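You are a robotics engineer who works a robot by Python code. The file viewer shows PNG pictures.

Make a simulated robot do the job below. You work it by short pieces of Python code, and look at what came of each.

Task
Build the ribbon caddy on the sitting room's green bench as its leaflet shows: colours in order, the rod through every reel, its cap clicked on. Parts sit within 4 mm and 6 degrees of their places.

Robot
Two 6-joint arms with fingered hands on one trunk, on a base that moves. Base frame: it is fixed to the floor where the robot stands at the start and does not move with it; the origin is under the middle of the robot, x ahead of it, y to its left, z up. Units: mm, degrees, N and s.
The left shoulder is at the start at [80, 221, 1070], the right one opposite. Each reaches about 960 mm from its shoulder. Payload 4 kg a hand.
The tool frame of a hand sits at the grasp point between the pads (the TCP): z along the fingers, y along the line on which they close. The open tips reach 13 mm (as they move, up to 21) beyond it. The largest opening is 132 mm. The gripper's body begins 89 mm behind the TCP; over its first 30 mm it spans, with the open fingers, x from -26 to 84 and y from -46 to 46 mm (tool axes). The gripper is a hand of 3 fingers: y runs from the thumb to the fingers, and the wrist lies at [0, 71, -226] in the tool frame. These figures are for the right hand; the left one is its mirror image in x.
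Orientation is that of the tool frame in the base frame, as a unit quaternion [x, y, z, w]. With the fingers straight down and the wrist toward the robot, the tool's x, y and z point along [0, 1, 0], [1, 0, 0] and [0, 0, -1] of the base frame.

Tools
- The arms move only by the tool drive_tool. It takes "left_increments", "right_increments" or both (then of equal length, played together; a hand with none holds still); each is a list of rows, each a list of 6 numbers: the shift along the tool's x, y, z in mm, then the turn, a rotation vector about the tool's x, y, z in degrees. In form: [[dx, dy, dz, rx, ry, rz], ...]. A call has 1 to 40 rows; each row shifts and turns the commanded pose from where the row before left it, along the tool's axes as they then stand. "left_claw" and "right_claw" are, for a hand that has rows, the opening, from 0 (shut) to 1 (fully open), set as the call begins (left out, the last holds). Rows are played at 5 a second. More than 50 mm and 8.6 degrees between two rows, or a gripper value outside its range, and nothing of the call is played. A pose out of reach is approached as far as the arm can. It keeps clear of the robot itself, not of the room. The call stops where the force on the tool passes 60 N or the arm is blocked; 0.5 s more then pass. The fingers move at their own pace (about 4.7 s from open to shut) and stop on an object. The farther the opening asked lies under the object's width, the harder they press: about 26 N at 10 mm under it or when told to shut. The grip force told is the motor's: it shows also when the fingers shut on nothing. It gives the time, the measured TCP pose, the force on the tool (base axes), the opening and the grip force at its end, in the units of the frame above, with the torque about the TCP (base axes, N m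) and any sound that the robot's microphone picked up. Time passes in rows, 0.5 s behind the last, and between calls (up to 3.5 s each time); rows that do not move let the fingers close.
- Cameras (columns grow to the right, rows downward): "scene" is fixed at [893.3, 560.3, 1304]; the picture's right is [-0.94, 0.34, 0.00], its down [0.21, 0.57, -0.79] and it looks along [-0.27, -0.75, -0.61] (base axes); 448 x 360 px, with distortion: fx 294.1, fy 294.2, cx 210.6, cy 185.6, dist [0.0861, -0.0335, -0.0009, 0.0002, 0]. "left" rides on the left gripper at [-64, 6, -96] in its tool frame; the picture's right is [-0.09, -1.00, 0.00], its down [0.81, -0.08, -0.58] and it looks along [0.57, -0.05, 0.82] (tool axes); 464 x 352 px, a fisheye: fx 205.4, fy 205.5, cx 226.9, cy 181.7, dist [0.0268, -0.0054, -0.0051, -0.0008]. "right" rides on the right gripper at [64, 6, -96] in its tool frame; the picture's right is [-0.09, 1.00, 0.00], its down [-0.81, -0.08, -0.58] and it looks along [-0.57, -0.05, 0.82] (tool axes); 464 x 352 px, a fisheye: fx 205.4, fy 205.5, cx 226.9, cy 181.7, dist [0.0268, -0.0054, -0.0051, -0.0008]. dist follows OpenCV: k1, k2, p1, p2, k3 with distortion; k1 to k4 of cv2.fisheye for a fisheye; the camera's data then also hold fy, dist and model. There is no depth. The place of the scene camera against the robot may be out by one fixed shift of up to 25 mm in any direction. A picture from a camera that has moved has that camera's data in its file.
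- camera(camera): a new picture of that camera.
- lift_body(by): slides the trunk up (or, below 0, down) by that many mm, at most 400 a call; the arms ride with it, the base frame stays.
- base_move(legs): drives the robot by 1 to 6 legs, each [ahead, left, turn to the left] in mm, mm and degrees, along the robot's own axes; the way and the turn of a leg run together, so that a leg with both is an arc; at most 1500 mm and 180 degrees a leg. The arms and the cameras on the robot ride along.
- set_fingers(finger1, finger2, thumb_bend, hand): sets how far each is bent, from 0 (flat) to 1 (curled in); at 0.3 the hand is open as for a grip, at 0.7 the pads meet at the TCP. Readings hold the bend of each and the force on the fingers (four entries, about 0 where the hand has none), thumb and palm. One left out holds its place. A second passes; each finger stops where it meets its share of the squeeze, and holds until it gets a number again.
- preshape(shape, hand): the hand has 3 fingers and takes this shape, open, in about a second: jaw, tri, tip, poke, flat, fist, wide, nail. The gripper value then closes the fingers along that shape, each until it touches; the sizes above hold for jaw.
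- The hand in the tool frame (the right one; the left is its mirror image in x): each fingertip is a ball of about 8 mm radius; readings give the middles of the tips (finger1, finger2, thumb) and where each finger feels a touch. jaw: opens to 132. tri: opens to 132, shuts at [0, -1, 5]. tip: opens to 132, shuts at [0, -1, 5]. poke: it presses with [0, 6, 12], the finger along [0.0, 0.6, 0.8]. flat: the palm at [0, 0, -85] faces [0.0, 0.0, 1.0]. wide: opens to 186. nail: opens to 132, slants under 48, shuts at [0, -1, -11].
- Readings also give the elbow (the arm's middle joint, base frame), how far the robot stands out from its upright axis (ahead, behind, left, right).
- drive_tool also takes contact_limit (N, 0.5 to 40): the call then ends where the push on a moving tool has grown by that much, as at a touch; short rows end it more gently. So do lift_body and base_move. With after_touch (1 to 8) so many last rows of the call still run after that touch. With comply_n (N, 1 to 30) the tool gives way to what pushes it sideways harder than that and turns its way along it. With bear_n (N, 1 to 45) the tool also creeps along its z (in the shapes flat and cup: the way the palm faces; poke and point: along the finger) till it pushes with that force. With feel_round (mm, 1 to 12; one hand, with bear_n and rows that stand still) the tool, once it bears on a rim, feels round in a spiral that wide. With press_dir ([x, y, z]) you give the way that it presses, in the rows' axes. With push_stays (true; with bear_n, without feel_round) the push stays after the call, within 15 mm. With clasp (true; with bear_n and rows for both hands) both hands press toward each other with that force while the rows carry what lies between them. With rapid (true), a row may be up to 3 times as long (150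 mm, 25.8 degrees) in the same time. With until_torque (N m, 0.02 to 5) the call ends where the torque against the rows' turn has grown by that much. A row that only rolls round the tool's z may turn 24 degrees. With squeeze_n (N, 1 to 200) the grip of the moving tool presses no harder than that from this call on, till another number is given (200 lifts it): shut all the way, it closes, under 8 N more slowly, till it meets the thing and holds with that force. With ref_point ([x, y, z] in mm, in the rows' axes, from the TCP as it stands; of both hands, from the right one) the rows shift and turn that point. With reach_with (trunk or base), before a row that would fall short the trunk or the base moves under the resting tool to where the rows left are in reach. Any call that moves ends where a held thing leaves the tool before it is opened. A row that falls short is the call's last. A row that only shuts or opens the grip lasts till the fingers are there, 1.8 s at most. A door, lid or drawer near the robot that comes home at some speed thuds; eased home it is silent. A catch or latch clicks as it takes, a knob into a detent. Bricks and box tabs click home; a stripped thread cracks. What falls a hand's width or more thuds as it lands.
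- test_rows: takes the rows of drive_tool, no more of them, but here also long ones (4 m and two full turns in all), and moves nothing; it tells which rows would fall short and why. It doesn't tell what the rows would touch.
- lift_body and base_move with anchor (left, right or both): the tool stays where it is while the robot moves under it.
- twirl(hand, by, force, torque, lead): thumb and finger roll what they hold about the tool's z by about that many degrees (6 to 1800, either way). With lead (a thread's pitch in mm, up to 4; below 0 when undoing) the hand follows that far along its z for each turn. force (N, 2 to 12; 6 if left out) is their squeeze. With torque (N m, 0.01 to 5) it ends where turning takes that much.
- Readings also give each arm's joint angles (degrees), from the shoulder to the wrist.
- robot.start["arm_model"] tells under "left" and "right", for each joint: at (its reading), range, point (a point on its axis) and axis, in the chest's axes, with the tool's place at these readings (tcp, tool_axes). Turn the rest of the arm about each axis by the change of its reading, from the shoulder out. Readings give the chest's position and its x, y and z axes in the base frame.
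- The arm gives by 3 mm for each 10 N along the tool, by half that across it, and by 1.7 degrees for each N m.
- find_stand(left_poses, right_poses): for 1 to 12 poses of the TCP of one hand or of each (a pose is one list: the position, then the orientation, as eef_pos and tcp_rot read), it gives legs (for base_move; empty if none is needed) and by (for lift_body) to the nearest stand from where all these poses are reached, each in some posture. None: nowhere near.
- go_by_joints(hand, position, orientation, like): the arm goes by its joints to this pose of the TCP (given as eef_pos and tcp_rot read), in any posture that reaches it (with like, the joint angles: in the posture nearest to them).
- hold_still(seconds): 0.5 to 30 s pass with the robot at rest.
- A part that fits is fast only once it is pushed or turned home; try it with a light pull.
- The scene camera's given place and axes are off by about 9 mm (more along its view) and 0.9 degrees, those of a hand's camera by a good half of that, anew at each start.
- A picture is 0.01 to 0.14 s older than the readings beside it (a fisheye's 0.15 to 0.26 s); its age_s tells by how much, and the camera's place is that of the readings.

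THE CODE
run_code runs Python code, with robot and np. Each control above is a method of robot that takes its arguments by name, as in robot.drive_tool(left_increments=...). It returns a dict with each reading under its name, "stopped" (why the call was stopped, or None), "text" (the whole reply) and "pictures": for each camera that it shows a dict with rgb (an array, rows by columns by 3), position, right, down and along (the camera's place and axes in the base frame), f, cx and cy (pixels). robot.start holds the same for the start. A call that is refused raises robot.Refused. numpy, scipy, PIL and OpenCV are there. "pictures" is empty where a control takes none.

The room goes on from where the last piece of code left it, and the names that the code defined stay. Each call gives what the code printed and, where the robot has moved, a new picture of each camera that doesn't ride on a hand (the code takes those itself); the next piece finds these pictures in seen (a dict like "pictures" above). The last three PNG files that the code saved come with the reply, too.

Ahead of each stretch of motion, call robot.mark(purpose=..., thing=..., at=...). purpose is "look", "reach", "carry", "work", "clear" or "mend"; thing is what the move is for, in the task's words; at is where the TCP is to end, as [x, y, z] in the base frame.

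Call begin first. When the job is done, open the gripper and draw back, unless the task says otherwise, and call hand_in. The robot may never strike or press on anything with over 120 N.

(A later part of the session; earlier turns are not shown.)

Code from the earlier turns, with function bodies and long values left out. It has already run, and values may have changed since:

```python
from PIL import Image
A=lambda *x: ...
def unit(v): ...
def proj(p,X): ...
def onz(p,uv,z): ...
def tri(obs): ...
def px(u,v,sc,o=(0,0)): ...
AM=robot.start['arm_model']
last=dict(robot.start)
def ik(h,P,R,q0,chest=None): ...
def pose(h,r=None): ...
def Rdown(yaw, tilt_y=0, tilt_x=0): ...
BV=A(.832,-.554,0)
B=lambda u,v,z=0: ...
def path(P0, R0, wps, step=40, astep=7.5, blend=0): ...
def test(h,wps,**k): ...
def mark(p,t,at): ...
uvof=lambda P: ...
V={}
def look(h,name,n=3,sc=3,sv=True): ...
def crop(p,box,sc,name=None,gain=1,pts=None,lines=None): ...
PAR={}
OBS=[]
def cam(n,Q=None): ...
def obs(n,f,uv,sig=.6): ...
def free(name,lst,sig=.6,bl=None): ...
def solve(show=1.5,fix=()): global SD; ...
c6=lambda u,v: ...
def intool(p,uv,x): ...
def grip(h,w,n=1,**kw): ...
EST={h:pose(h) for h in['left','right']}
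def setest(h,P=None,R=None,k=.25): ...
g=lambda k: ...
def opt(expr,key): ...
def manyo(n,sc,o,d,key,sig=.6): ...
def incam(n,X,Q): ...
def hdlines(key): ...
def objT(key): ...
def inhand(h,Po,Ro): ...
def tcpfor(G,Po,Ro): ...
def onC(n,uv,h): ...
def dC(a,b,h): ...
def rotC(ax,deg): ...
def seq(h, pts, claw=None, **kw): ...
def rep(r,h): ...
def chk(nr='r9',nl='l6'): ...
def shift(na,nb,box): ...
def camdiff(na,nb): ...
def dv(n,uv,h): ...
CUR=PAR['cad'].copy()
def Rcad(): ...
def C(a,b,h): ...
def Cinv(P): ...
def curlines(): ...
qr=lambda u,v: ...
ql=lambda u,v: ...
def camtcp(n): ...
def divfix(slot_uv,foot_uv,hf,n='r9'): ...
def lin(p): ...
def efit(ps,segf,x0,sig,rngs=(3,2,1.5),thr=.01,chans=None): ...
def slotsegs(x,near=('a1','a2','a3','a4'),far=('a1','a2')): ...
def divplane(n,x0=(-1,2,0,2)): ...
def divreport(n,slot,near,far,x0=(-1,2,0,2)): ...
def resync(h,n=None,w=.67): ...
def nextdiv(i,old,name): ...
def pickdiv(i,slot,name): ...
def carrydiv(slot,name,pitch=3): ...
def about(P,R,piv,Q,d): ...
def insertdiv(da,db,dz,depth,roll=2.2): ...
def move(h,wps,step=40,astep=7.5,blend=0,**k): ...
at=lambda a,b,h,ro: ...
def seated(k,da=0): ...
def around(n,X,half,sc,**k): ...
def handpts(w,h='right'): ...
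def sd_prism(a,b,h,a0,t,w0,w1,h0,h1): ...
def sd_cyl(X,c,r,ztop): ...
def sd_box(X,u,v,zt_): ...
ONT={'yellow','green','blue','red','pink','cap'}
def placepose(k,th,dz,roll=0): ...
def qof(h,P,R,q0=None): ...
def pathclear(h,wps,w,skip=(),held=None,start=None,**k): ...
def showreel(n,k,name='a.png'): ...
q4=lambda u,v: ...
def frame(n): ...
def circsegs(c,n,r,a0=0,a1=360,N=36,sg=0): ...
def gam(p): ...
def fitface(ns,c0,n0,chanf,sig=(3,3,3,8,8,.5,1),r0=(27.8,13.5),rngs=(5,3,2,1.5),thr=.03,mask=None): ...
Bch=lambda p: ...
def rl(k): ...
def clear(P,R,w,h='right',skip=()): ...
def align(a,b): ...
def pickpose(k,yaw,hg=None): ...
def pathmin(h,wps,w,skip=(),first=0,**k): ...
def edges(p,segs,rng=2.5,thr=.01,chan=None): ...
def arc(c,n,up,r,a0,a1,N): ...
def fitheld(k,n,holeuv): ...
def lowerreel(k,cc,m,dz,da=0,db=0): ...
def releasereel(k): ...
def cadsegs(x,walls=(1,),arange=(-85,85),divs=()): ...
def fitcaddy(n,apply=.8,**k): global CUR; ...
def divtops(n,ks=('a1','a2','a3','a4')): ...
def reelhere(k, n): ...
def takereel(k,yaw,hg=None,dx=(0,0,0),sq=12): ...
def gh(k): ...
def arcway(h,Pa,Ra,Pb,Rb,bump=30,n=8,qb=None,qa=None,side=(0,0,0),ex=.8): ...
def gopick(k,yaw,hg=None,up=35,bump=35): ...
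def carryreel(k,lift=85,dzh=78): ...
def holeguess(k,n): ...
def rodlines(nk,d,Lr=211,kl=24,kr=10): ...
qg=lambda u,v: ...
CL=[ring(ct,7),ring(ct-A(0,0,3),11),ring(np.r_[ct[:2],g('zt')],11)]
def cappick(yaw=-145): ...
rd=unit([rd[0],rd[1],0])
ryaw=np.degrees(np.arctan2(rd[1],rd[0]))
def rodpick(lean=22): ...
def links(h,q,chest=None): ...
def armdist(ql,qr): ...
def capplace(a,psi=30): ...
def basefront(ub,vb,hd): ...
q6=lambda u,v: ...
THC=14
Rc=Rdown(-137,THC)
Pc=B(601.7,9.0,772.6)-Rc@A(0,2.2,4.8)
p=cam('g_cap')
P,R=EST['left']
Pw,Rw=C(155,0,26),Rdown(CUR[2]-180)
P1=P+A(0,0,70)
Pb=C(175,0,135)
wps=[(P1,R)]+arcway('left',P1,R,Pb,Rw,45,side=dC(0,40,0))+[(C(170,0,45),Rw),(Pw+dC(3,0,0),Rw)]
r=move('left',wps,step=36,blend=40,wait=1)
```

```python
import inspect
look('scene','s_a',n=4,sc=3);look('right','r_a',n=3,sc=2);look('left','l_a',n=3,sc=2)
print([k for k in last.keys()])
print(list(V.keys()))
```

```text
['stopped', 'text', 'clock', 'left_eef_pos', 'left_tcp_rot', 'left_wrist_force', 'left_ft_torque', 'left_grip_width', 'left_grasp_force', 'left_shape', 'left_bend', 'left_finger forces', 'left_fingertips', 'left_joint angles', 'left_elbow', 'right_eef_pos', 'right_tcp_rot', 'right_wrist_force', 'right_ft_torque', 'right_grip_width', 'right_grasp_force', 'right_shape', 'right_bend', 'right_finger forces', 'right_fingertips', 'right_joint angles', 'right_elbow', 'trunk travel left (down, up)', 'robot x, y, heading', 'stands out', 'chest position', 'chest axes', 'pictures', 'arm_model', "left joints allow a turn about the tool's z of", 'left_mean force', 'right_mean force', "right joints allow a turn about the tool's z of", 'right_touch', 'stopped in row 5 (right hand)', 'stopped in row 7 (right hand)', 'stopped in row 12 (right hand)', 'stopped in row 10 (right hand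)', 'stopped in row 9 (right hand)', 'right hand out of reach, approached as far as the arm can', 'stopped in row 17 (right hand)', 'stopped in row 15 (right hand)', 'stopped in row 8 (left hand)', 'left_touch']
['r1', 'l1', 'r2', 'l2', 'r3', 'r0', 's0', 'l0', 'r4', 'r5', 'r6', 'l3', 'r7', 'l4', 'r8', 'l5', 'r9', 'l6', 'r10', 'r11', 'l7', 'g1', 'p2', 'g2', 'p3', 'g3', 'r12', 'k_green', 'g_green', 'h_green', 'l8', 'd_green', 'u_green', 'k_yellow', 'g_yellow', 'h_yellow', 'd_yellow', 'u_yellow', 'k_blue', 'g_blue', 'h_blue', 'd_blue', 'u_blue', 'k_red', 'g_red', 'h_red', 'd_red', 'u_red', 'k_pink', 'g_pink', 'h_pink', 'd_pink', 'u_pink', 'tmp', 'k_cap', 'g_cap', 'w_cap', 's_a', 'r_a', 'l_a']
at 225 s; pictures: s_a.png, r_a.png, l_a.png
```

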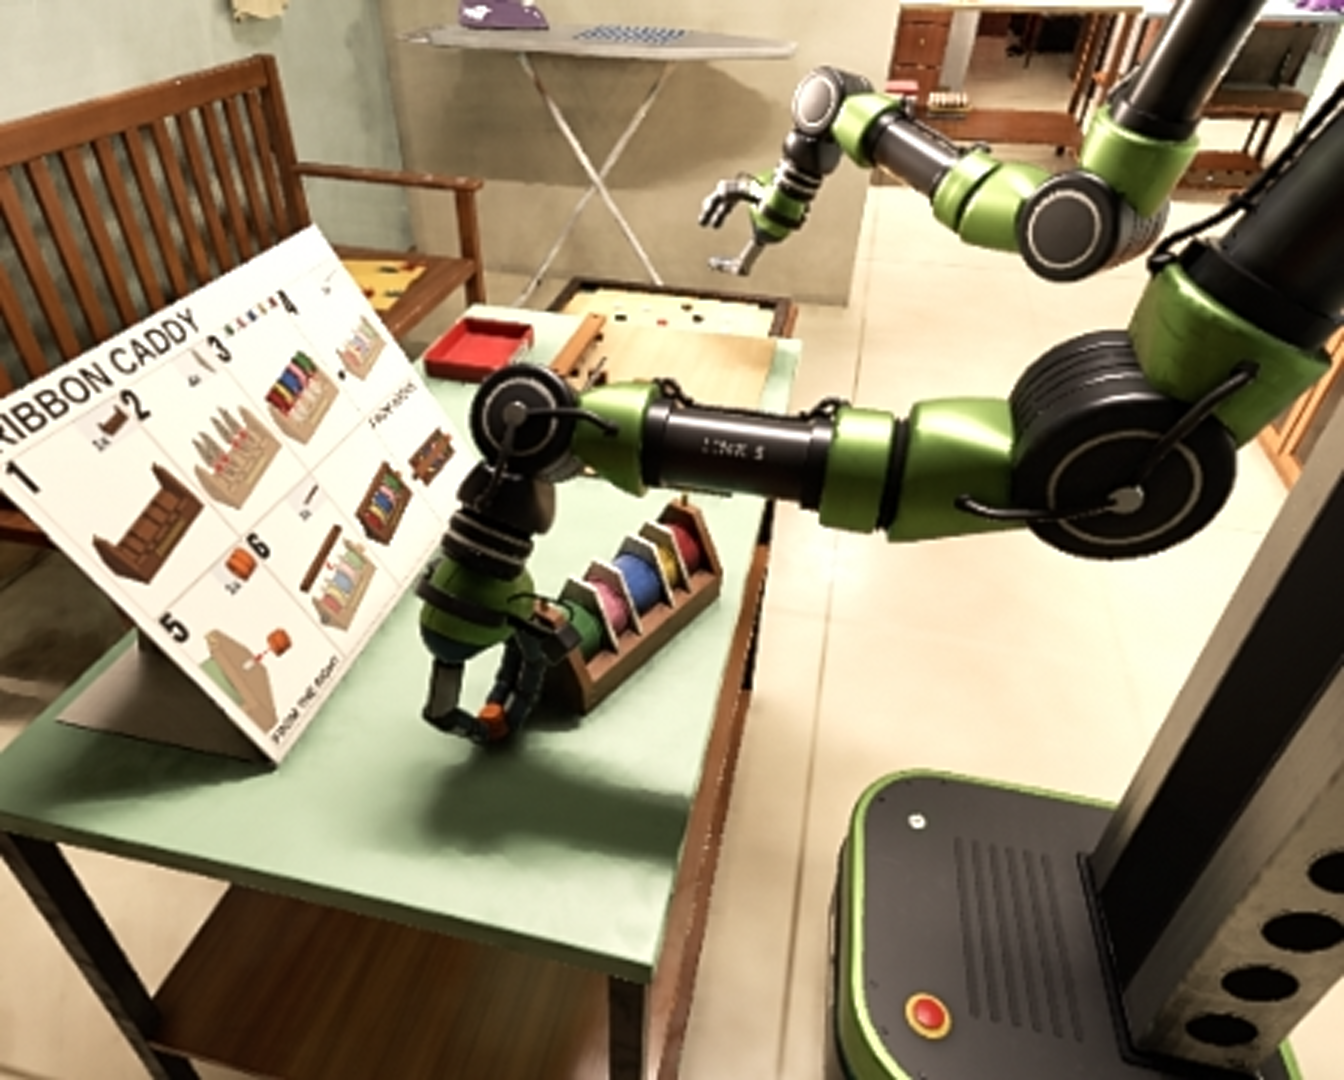

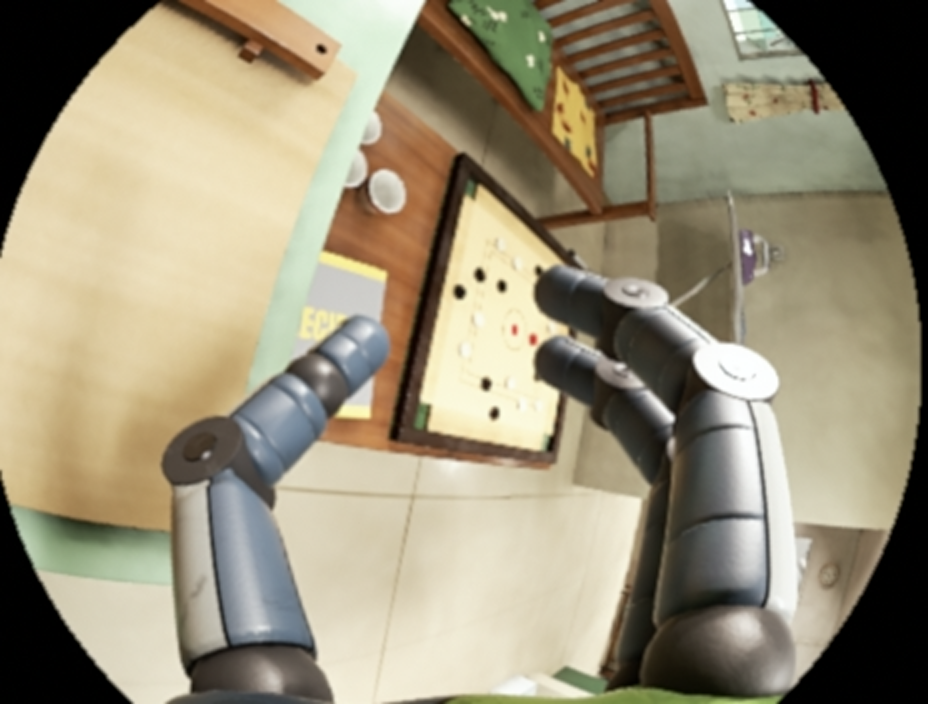

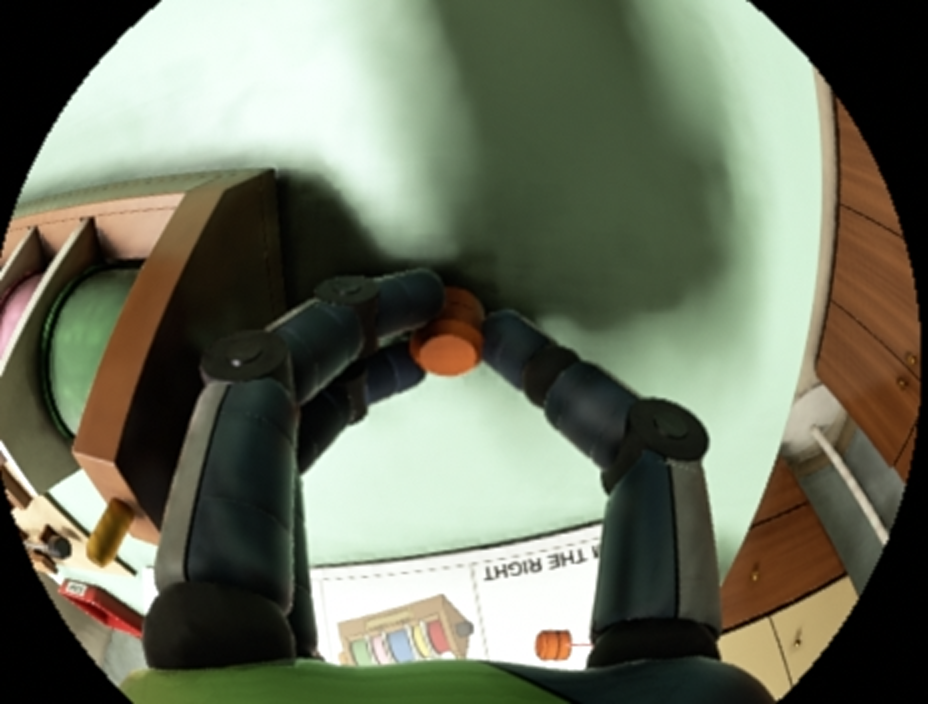

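```python
Pg,Rg=rodpick(20)
print(Pg,Rg, qof('right',Pg,Rg))
Pp=Pg+A(0,0,32)
print(qof('right',Pp,Rg), AM['right']['range'])
print(EST['right'][0],pose('right')[0])
wps=arcway('right',*EST['right'],Pp,Rg,bump=35,n=8,ex=1.6)
for p,r_ in wps: print(p,qof('right',p,r_))
pathmin('right',wps,41)
print(clear(Pg,Rg,41,'right')[:4],clear(Pg,Rg,20,'right')[:4])
print(test('right',wps))
# earlier best view of the rod
best=sorted([(np.linalg.norm(cam(n)['position']-PAR['rodneck']),n) for n in V if V[n]['hand']!='scene' and 20<proj(cam(n),PAR['rodneck'])[0][0]<440 and 10<proj(cam(n),PAR['rodneck'])[0][1]<330])[:6]
print(best)
ims=[around(n,PAR['rodneck'],40,6) for _,n in best]
Image.fromarray(np.vstack([np.hstack(ims[:3]),np.hstack(ims[3:])])).save('a.png')
```

```text
[ 670.6  -305.5   792.71] [[ 0.56  0.78  0.28]
 [ 0.83 -0.53 -0.19]
 [ 0.    0.34 -0.94]] [  -6.67   32.93    0.     50.28    2.87 -103.06    8.47]
[  -6.68   31.68    0.     57.81    2.97 -109.33    8.8 ] [[-107.0, 107.0], [-66.0, 124.0], [0.0, 0.0], [2.0, 147.0], [-164.0, 164.0], [-115.0, 115.0], [-172.0, 172.0]]
[ 355.57 -572.87  896.49] [ 356.1 -573.7  896.4]
[ 394.95 -539.45  891.45] [ 34.39   4.79   0.    99.84  13.46 -90.88  10.11]
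[ 434.33 -506.03  890.28] [ 28.62   4.36   0.   101.03  11.96 -93.52   9.93]
[ 473.71 -472.61  890.87] [ 22.63   4.67   0.   101.54  10.46 -96.15   9.74]
[ 513.09 -439.18  890.72] [ 16.53   5.88   0.   100.87   8.96 -98.79   9.55]
[ 552.47 -405.76  886.49] [  10.44    8.23    0.     98.26    7.46 -101.42    9.37]
[ 591.85 -372.34  874.73] [   4.47   12.11    0.     92.57    5.96 -104.06    9.18]
[ 631.23 -338.92  853.57] [  -1.26   18.44    0.     81.83    4.47 -106.7     8.99]
[ 670.6  -305.5   824.71] [  -6.68   31.68    0.     57.81    2.97 -109.33    8.8 ]
clearance [91, 89, 89, 80, 74, 69, 62, 51, 39, 24, 12, 0] (0.8, 'rod') other hand 222
[(-5.6, 'rod', 48), (2.4, 'mat', 48), (4.6, 'stands', 52), (10.4, 'table', 48)] [(-16.0, 'rod', 48), (6.6, 'mat', 48), (12.4, 'stands', 54), (14.6, 'table', 48)]
12 rows: every row is in reach
right fingertips at the last pose, as now bent (base frame): [[701.0, -313.0, 830.0], [688.0, -332.0, 831.0], [648.0, -291.0, 812.0]]
{'stopped': None, 'text': 'every row is in reach\nright fingertips at the last pose, as now bent (base frame): [[701.0, -313.0, 830.0], [688.0, -332.0, 831.0], [648.0, -291.0, 812.0]]', 'every row is in reach': '', 'right fingertips at the last pose, as now bent (base frame)': [[701.0, -313.0, 830.0], [688.0, -332.0, 831.0], [648.0, -291.0, 812.0]], 'pictures': {}}
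[(np.float64(138.49324186512385), 'g_yellow'), (np.float64(145.03278459215883), 'r5'), (np.float64(158.75899091541092), 'g1'), (np.float64(160.3173968141078), 'k_yellow'), (np.float64(174.8426863483361), 'r4'), (np.float64(180.5384568044424), 'r11')]
at 225 s; pictures: scene, a.png
```

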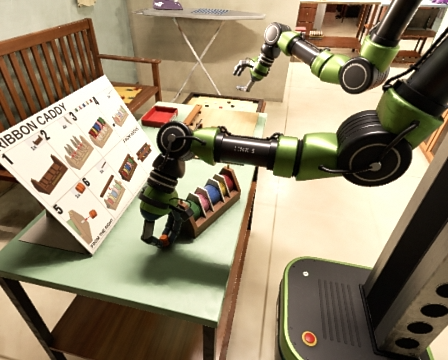

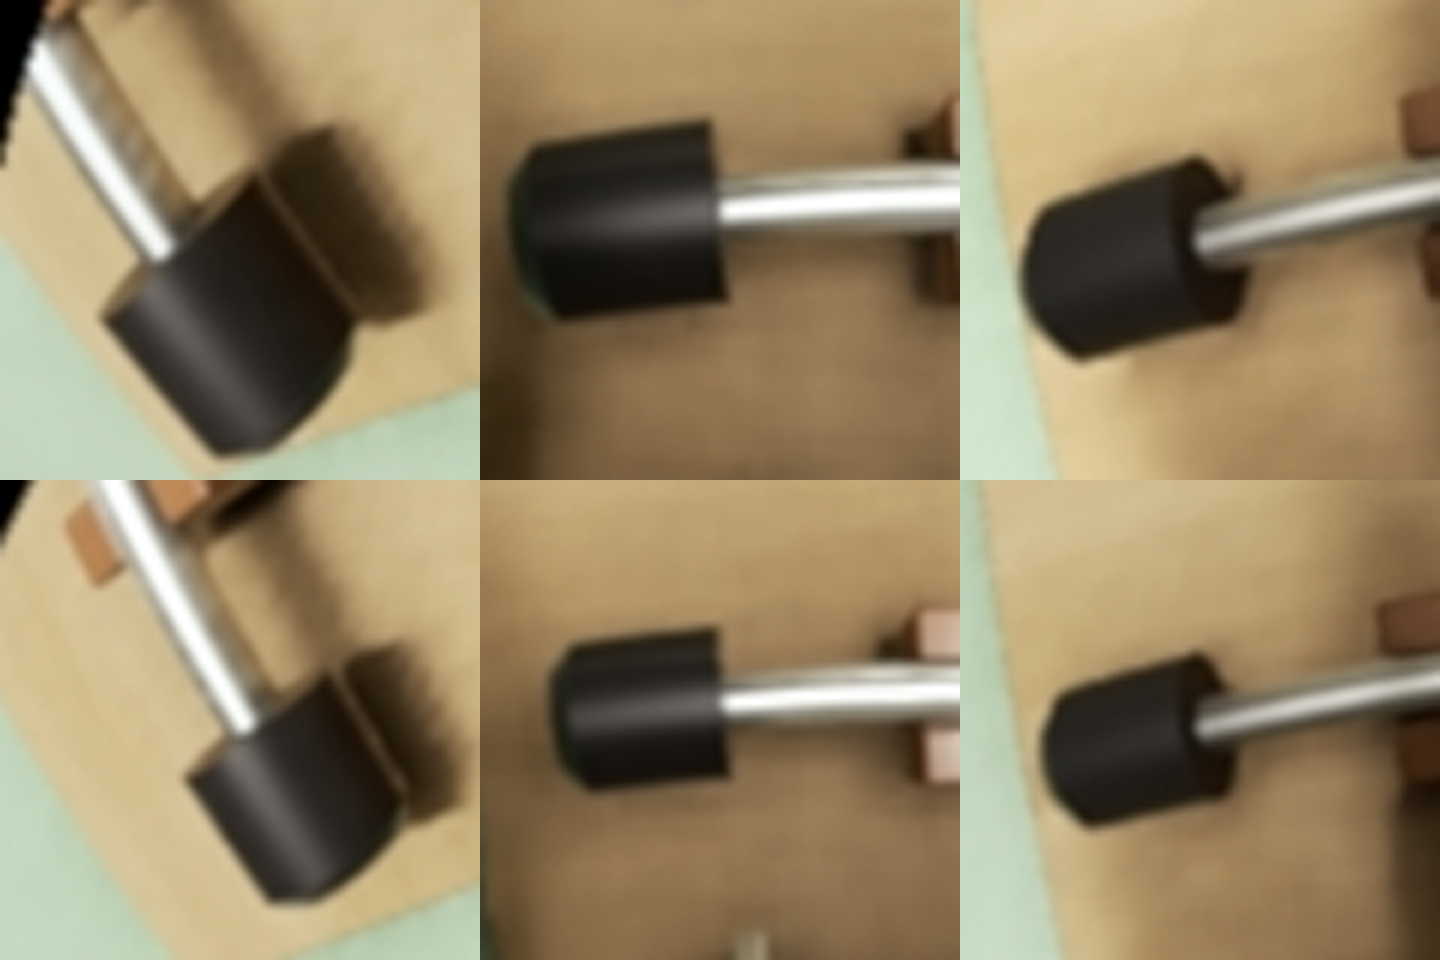

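```python
N0=PAR['rodneck']
ims=[]
for n in ['r4','r11']:
    ims.append(around(n,N0+rd*90,130,3,pts=[N0+rd*s for s in range(0,220,20)]))
Image.fromarray(np.hstack(ims)).save('a.png')
```

```text
at 225 s; pictures: a.png
```

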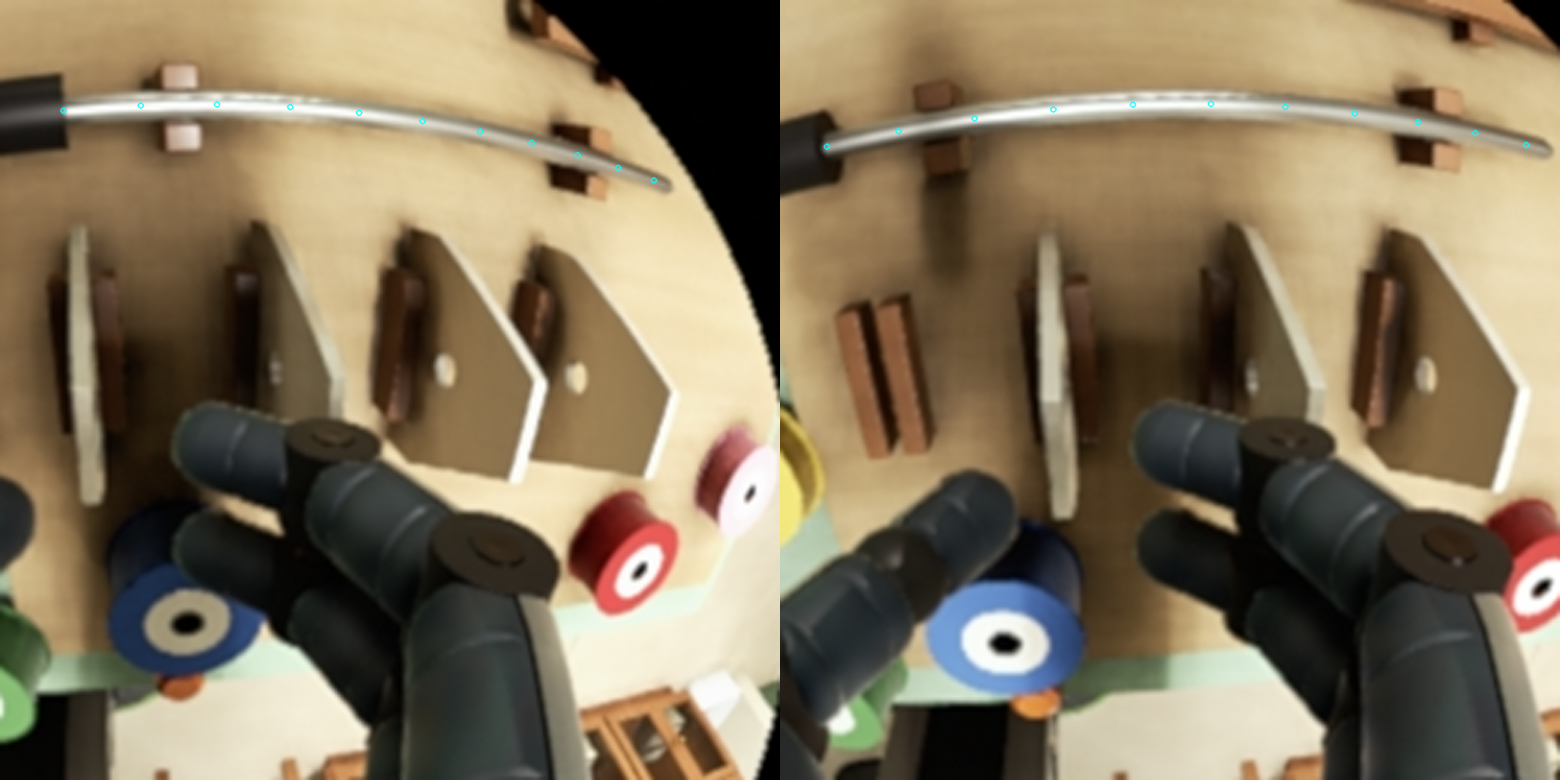

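```python
SG=64
def rodpick(lean=18,s=None):
    R=Rdown(ryaw+90,0,-lean);return PAR['rodneck']+rd*(SG if s is None else s)-R@A(0,-.5,4.5),R
for lean in (10,14,18):
    Pg,Rg=rodpick(lean)
    print(lean,[ik('right',Pg+A(0,0,z),Rg,[-7,31,0,53,3,-102,8])[0] for z in (0,30)],clear(Pg,Rg,26,'right',('rod',))[:3])
Ri=Rdown(CUR[2]+90)
for a in (-270,-200,-130,-60):
    print(a,ik('right',C(a,0,48.3),Ri,[-16,-22,0,117,-28,-66,-134]))
print(clear(C(-130,0,48.3),Ri,8,'right')[:3])
Pg,Rg=rodpick(16);Pp=Pg+A(0,0,28)
wps=arcway('right',*EST['right'],Pp,Rg,bump=25,n=8,ex=1.6)
pathmin('right',wps,30,skip=('rod',));print([p for p,_ in wps]);test('right',wps)
```

```text
10 [array([   0.93,   44.38,    0.  ,   29.41,    0.32, -103.85,    0.7 ]), array([   0.93,   40.76,    0.  ,   41.42,    0.34, -112.24,    0.76])] [(9.3, 'mat', 48), (15.1, 'stands', 51), (17.3, 'table', 48)]
14 [array([   0.91,   38.11,    0.  ,   41.3 ,    0.29, -105.46,    0.74]), array([   0.91,   36.17,    0.  ,   49.87,    0.3 , -112.09,    0.78])] [(7.9, 'mat', 48), (13.2, 'stands', 52), (15.9, 'table', 48)]
18 [array([   0.89,   33.57,    0.  ,   49.31,    0.25, -104.94,    0.76]), array([   0.89,   32.31,    0.  ,   56.53,    0.26, -110.91,    0.79])] [(6.4, 'mat', 48), (11.2, 'stands', 53), (14.4, 'table', 48)]
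-270 (array([ -26.36,  -14.38,    0.  ,  111.79,  -32.01,  -73.  , -125.2 ]), np.float64(4.05369955260985e-13))
-200 (array([ -33.53,   -5.53,    0.  ,  103.64,  -34.44,  -77.47, -119.45]), np.float64(4.4174055596219695e-13))
-130 (array([ -38.58,    3.87,    0.  ,   93.33,  -36.05,  -79.63, -114.75]), np.float64(4.878141361003206e-13))
-60 (array([ -42.28,   13.97,    0.  ,   80.41,  -37.28,  -79.57, -110.03]), np.float64(1.8464377901631066e-13))
[(9.2, 'wall-1', 30), (15.2, 'base', 24), (16.3, 'pin-1', 24)]
clearance [93, 90, 87, 85, 70, 61, 51, 41, 34, 30] (30.5, 'stands') other hand 295
[array([ 389.73, -547.23,  889.89]), array([ 423.88, -521.6 ,  886.05]), array([ 458.03, -495.96,  883.48]), array([ 492.19, -470.32,  880.37]), array([ 526.34, -444.69,  874.35]), array([ 560.5 , -419.05,  862.95]), array([ 594.65, -393.41,  844.84]), array([ 628.8 , -367.78,  821.23])]
10 rows: every row is in reach
right fingertips at the last pose, as now bent (base frame): [[660.0, -375.0, 824.0], [646.0, -395.0, 825.0], [606.0, -352.0, 810.0]]
at 225 s; pictures: scene
```

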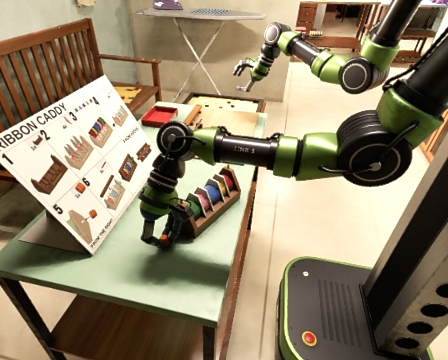

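```python
mark('reach','rod',Pg)
move('right',wps,claw=28/132,wait=1)
look('right','k_rod',sv=False);resync('right','k_rod')
crop(cam('k_rod'),(0,0,464,352),3,'a.png',lines=rodlines(PAR['rodneck'],rd,kl=18))
print(EST['right'][0],V['k_rod']['P'],camtcp('k_rod'),last['chest position'],last['right_fingertips'],Cinv(pose('left')[0]))
```

```text
right stop: - t 228.1 P [ 627.2 -369.8  824. ] F [0.3, -0.3, 0.2] T [0.02, -0.02, 0.03] w 27.6 ff [0.1, 0.0, 0.0, 0.0, 0.0, 0.0] q [1.1, 33.4, 0.0, 55.1, 0.1, -112.5, 0.6]
    {'left_touch': [[-8.8, 8.3, 5.6], [7.5, 10.9, 2.1], [1.7, -9.2, 4.4]]}
    off [-1.6  -2.02  2.77] [-0.1   0.21  0.08]
[ 627.93 -369.38  823.29] [ 627.2 -369.8  824. ] [ 628.18 -370.03  823.93] [205.2, 178.5, 1399.9] [[12.3, 20.9, 5.2], [-11.4, 21.4, 4.3], [0.4, -23.3, 4.9]] [158.3   -0.27  21.6 ]
at 228 s; pictures: scene, a.png
```

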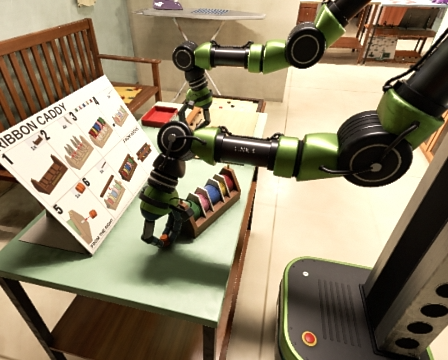

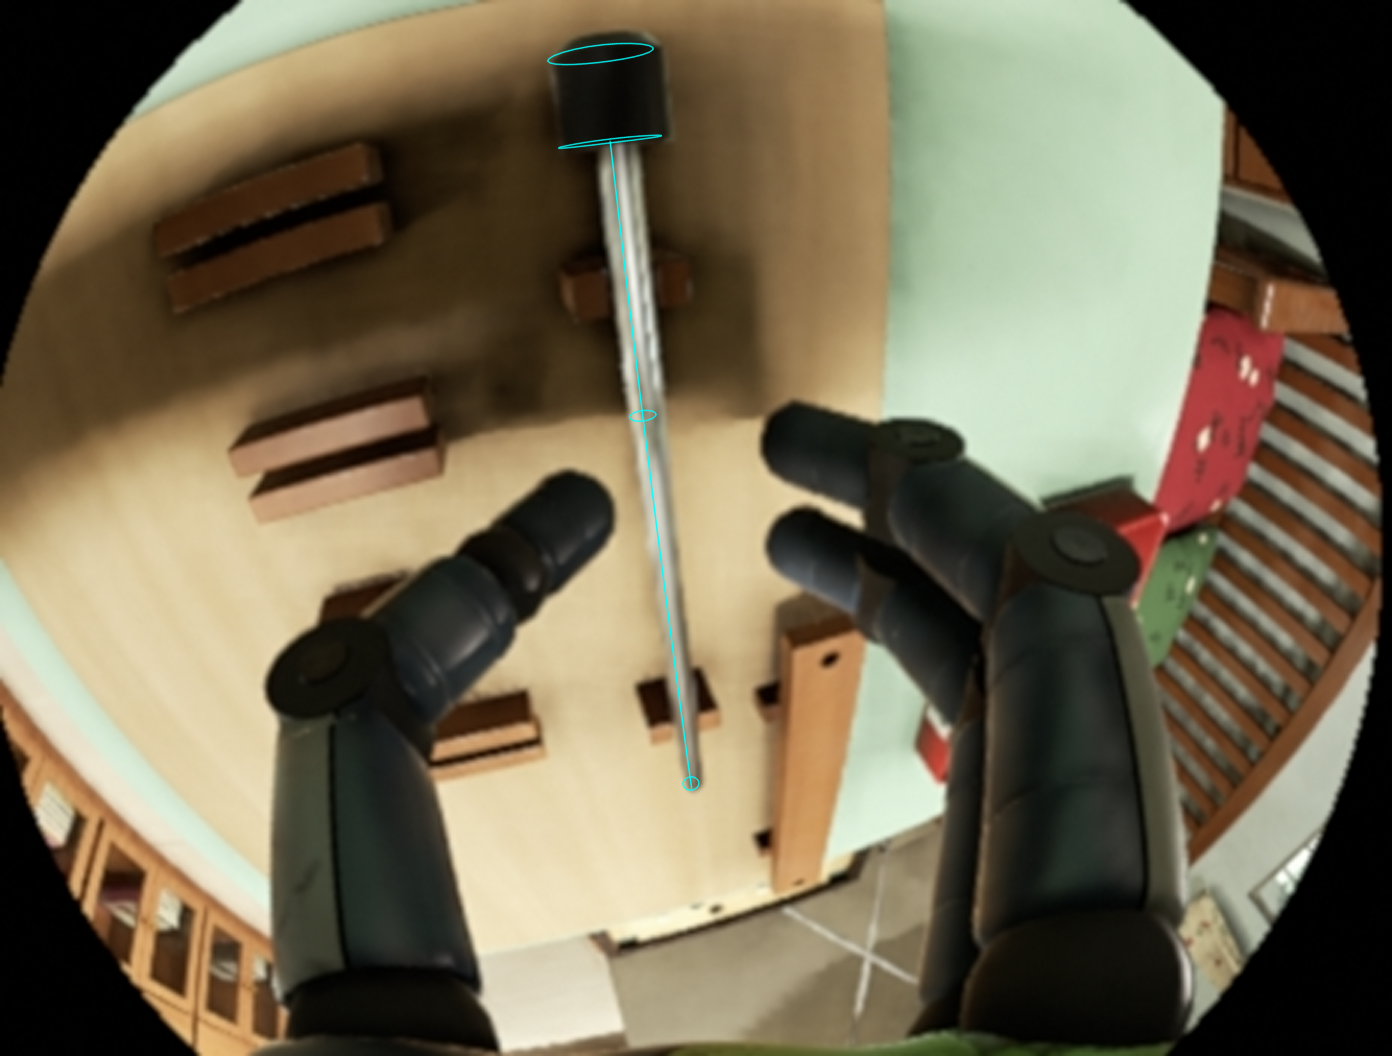

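```python
p=cam('k_rod')
a=crop(p,(170,0,240,70),10,gain=1.5);b=crop(p,(200,205,270,275),10);c=crop(p,(245,195,315,265),10);d=crop(p,(230,245,300,315),10)
Image.fromarray(np.vstack([np.hstack([a,b]),np.hstack([c,d])])).save('a.png')
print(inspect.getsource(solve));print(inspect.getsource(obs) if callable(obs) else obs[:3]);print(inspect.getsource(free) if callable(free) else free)
print([k for k in PAR if not k.startswith('v_')])
```

```text
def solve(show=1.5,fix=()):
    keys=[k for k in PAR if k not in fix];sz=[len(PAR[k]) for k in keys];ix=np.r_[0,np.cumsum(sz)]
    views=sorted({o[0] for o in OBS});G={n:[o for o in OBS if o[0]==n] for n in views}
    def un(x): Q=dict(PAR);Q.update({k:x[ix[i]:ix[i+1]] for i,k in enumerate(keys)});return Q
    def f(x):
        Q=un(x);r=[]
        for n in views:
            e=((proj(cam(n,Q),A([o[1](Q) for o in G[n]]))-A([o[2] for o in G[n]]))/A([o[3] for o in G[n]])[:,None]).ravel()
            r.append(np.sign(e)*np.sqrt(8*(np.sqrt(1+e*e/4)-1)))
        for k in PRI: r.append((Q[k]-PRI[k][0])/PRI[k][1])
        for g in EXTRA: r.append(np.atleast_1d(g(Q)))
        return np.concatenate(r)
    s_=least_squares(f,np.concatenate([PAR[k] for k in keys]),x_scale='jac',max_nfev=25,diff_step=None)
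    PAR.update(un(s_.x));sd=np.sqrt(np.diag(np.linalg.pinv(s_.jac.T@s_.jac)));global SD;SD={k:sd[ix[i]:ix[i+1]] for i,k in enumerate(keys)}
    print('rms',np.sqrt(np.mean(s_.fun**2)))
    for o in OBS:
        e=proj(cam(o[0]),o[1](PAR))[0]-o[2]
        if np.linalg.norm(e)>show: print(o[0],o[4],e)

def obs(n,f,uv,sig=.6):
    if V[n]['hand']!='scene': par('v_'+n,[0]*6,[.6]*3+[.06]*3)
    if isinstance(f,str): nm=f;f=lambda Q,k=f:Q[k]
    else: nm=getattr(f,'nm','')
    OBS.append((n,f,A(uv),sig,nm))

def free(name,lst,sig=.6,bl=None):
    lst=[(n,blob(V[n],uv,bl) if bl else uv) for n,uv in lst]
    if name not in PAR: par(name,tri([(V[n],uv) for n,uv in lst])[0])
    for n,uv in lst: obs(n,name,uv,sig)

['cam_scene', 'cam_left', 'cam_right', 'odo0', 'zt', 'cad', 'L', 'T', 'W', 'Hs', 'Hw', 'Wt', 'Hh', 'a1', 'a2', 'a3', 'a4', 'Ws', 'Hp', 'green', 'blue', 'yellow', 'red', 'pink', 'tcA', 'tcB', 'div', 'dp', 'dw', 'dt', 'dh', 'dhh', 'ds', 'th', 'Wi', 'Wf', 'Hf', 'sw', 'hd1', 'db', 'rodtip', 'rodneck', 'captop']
at 228 s; pictures: a.png
```

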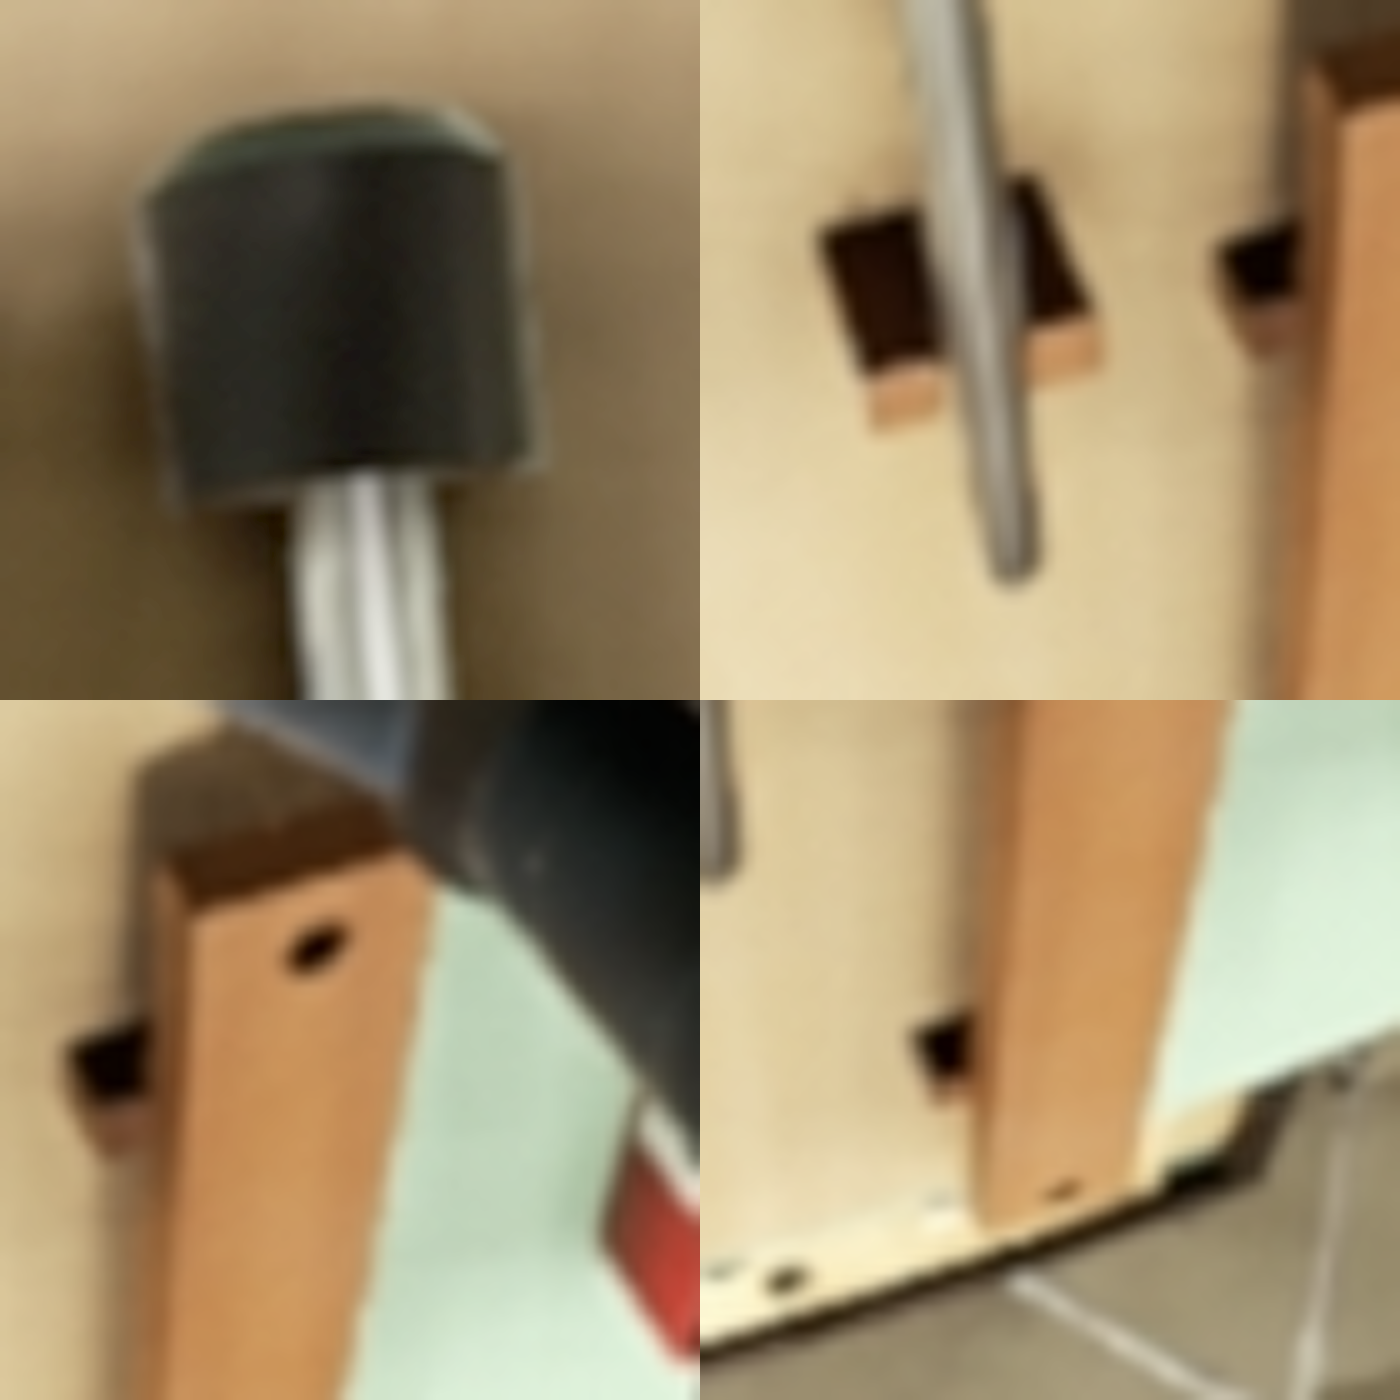

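```python
un=px(365,483,10,(170,0));ut=px(315,575,10,(200,205))
for k,u in (('rodneck',un),('rodtip',ut)):
    L=[(cam(o[0]),o[2]) for o in OBS if o[4]==k]+[(p,u)]
    print(k,PAR[k],tri(L),onz(p,u,788.6),[o[0] for o in OBS if o[4]==k])
print('h1',tri([(cam(o[0]),o[2]) for o in OBS if o[4]=='hd1']+[(p,px(317,248,10,(245,195)))]) if any(o[4]=='hd1' for o in OBS) else onz(p,px(317,248,10,(245,195)),790.3))
print('h2',tri([(p,px(363,491,10,(230,245))),(cam('r_a'),px(321.5,48.5,2))]))
```

```text
rodneck [ 665.58 -315.39  788.77] (array([ 665.67, -315.73,  789.02]), [0.4, 0.6, 0.6, 0.5, 0.4, 0.4, 1.6]) [ 666.5  -317.24  788.6 ] ['r3', 'r4', 'r5', 'r11', 'p3', 'k_cap']
rodtip [ 546.27 -489.87  789.44] (array([ 546.37, -490.33,  788.77]), [0.2, 0.4, 0.5, 0.7, 1.0]) [ 547.44 -490.2   788.6 ] ['r3', 'r4', 'r11', 'p3']
h1 [ 620.19 -474.47  790.3 ]
h2 (array([ 514.69, -629.16,  789.28]), [0.6, 0.6])
at 228 s; pictures: none, as the robot has not moved
```

```python
PAR['rodneck']=A(666.1,-316.3,788.5);PAR['rodtip']=A(546.9,-489.9,788.5)
rd=unit(PAR['rodtip']-PAR['rodneck']);ryaw=np.degrees(np.arctan2(rd[1],rd[0]));print(ryaw)
Pg,Rg=rodpick(16)
move('right',[(Pg,Rg)],step=12,contact_limit=4,wait=1)
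look('right','g_rod0',sv=False);resync('right','g_rod0')
crop(cam('g_rod0'),(100,0,380,352),3,'a.png',lines=rodlines(PAR['rodneck'],rd,kl=18))
P,R=EST['right'];print(R.T@(PAR['rodneck']+rd*SG-P),R.T@rd,R.T@(camtcp('g_rod0')-P))
```

```text
-124.47489212897169
right stop: - t 229.8 P [ 630.9 -367.2  792.5] F [0.6, -0.2, 0.9] T [0.01, 0.0, 0.01] w 27.6 ff [0.0, 0.0, 0.0, 0.1, 0.0, 0.0] q [0.8, 35.1, 0.0, 46.9, 0.2, -105.9, 0.9]
    {'left_touch': [[-7.7, 7.9, 4.9], [8.0, 12.0, 2.9], [0.7, -9.0, 4.2]]}
    off [ 1.65  1.43 -0.46] [-0.14  0.3   0.05]
[-1.07 -0.87  4.04] [-1. -0.  0.] [-0.48  0.23  0.18]
at 230 s; pictures: scene, a.png
```

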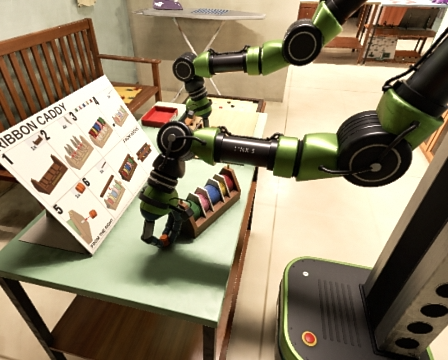

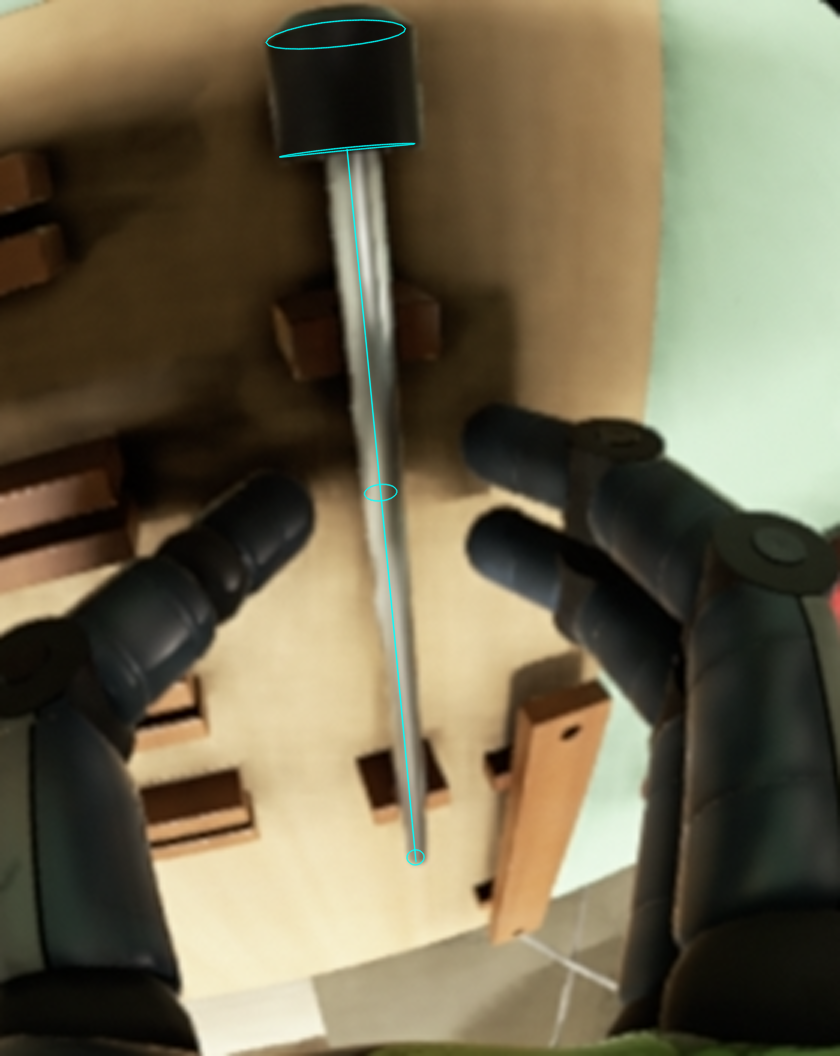

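```python
r=grip('right',0,1,squeeze_n=22)
print(r.get('right_touch'))
look('right','g_rod',sv=False);resync('right','g_rod',.4)
crop(cam('g_rod'),(100,0,380,352),3,'a.png',lines=rodlines(PAR['rodneck'],rd,kl=18,kr=11))
```

```text
right stop: - t 232.4 P [ 631.  -367.3  792.3] F [0.08, 0.1, 0.06] T [0.01, -0.01, -0.03] w 6.3 ff [9.7, 9.7, 0.0, 0.1, 19.9, 0.0] q [0.8, 35.1, 0.0, 46.9, 0.2, -105.9, 0.9]
    {'left_touch': [[-7.7, 8.4, 4.6], [8.2, 10.7, 3.2], [1.4, -8.9, 4.1]], 'right_touch': [[11.7, 2.7, 3.3], [-11.8, 2.2, 2.8], [0.1, -3.8, 1.7]]}
[[12.0, 6.4, 3.9], [-11.4, 6.7, 5.6], [0.1, -11.2, 1.6]] [0.7, 0.7, 0.67]
[[11.7, 2.7, 3.3], [-11.8, 2.2, 2.8], [0.1, -3.8, 1.7]]
at 232 s; pictures: scene, a.png
```

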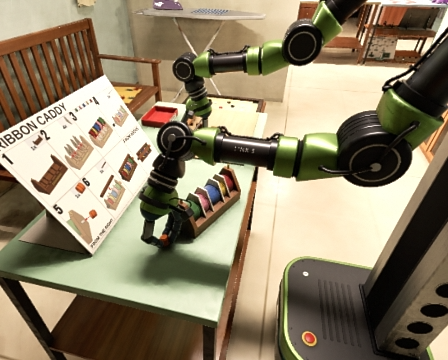

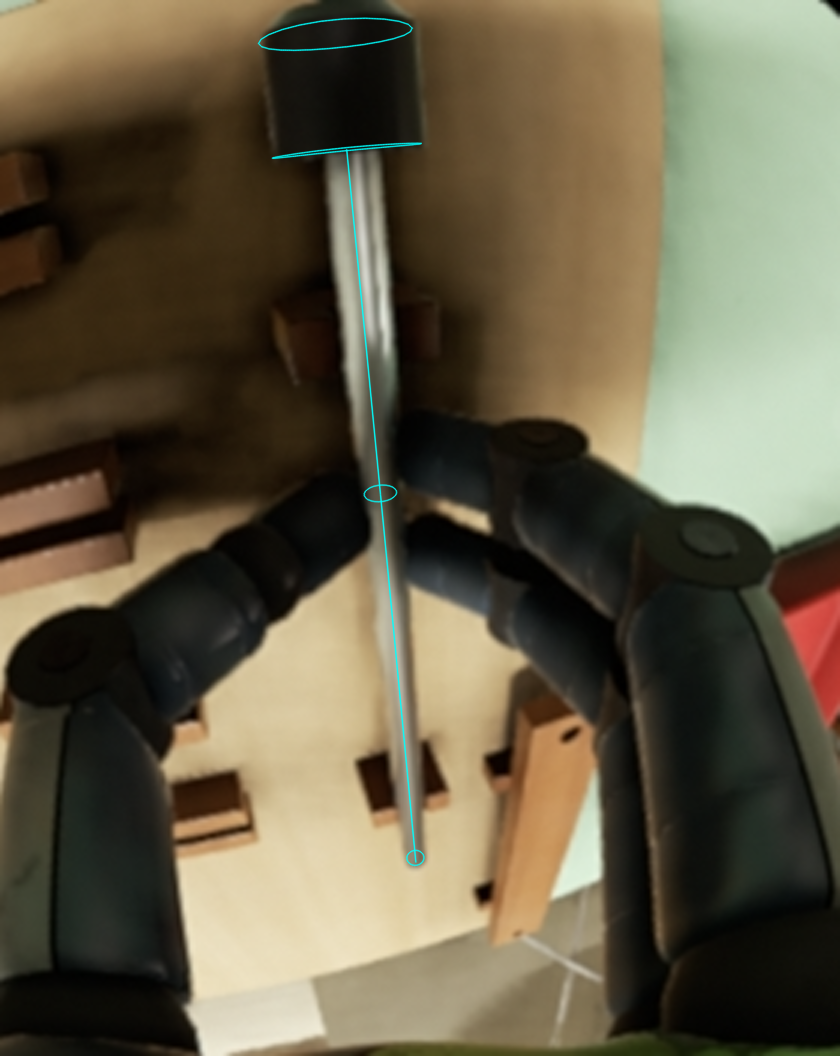

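```python
P0,R0=EST['right']
RN=R0.T@(PAR['rodneck']-P0);RT=R0.T@(PAR['rodtip']-P0);print(RN,RT)
RN=A(RN[0],0,2.6);RT=A(RT[0],-1.3,2.6)
Ri=Rdown(CUR[2]+90)
Pi=C(-99.3-22,0,45.5)-Ri@RT
P1=P0+A(0,0,24)
wps=[(P1,R0)]+arcway('right',P1,R0,Pi,Ri,bump=28,n=10,ex=1.0,side=-BV*15)
for p_,r_ in path(P0,R0,wps,30,7):
    t=p_+r_@RT;k=p_+r_@(RN+A(22,0,0))
    print(np.round(uvof(p_)),np.round(uvof(t)),round(t[2]),np.round(Cinv(t)),'knob',round(k[2]),ik('right',p_,r_,[-10,10,0,80,-10,-90,-60])[0].round())
```

```text
[62.81 -0.87  3.74] [-147.77   -1.1     4.23]
[637. 238. 817.] [785. 238. 814.] 814 [-388. -336.   54.] knob 814 [   1.   33.    0.   54.   -0. -110.    0.]
[633. 227. 820.] [780. 238. 817.] 817 [-384. -335.   57.] knob 817 [   0.   27.    0.   65.   -2. -110.   -5.]
[629. 215. 823.] [775. 239. 821.] 821 [-379. -333.   61.] knob 820 [   0.   21.    0.   74.   -3. -108.   -9.]
[625. 202. 826.] [768. 240. 827.] 827 [-372. -331.   67.] knob 822 [   0.   16.    0.   81.   -4. -106.  -15.]
[620. 188. 830.] [758. 240. 835.] 835 [-363. -327.   74.] knob 823 [  -0.   12.    0.   87.   -6. -104.  -21.]
[615. 173. 833.] [746. 241. 843.] 843 [-352. -322.   82.] knob 823 [  -0.    9.    0.   91.   -7. -102.  -27.]
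[610. 159. 835.] [732. 240. 851.] 851 [-340. -316.   91.] knob 822 [  -1.    6.    0.   95.   -9. -100.  -33.]
[605. 145. 837.] [717. 239. 859.] 859 [-326. -309.   99.] knob 821 [ -1.   3.   0.  98. -10. -98. -39.]
[600. 131. 839.] [700. 237. 867.] 867 [-312. -300.  106.] knob 819 [ -2.   1.   0. 101. -12. -97. -45.]
[595. 118. 840.] [681. 234. 873.] 873 [-296. -289.  112.] knob 818 [ -2.  -1.   0. 104. -13. -95. -51.]
[590. 106. 840.] [662. 230. 878.] 878 [-280. -278.  117.] knob 815 [ -3.  -3.   0. 105. -15. -93. -57.]
[586.  94. 841.] [641. 225. 881.] 881 [-263. -264.  121.] knob 813 [ -4.  -5.   0. 107. -16. -91. -63.]
[581.  83. 840.] [620. 219. 883.] 883 [-247. -250.  122.] knob 811 [ -5.  -6.   0. 108. -18. -90. -68.]
[577.  72. 839.] [598. 211. 884.] 884 [-230. -234.  123.] knob 809 [ -6.  -7.   0. 110. -19. -88. -74.]
[572.  62. 837.] [576. 203. 882.] 882 [-214. -217.  121.] knob 807 [ -7.  -8.   0. 111. -20. -87. -79.]
[568.  53. 835.] [554. 193. 880.] 880 [-198. -199.  119.] knob 805 [ -9.  -9.   0. 111. -22. -85. -84.]
[564.  43. 833.] [533. 181. 876.] 876 [-184. -179.  115.] knob 804 [-10. -10.   0. 112. -23. -84. -89.]
[560.  35. 830.] [512. 169. 870.] 870 [-170. -159.  109.] knob 803 [-12. -11.   0. 112. -24. -82. -94.]
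[556.  26. 827.] [492. 154. 864.] 864 [-158. -138.  103.] knob 803 [-14. -11.   0. 112. -25. -81. -99.]
[553.  18. 824.] [473. 139. 856.] 856 [-147. -116.   95.] knob 802 [ -16.  -12.    0.  113.  -27.  -79. -103.]
[549.  11. 821.] [456. 122. 847.] 847 [-138.  -93.   86.] knob 802 [ -18.  -13.    0.  113.  -28.  -78. -108.]
[545.   3. 818.] [440. 104. 838.] 838 [-131.  -70.   77.] knob 803 [ -20.  -13.    0.  113.  -29.  -77. -112.]
[542.  -4. 815.] [425.  85. 828.] 828 [-126.  -47.   67.] knob 804 [ -22.  -14.    0.  112.  -30.  -75. -117.]
[539. -11. 812.] [412.  65. 817.] 817 [-122.  -23.   56.] knob 805 [ -24.  -14.    0.  112.  -31.  -74. -121.]
[535. -18. 809.] [401.  45. 806.] 806 [-121.   -0.   46.] knob 806 [ -27.  -15.    0.  112.  -32.  -73. -125.]
at 232 s; pictures: none, as the robot has not moved
```

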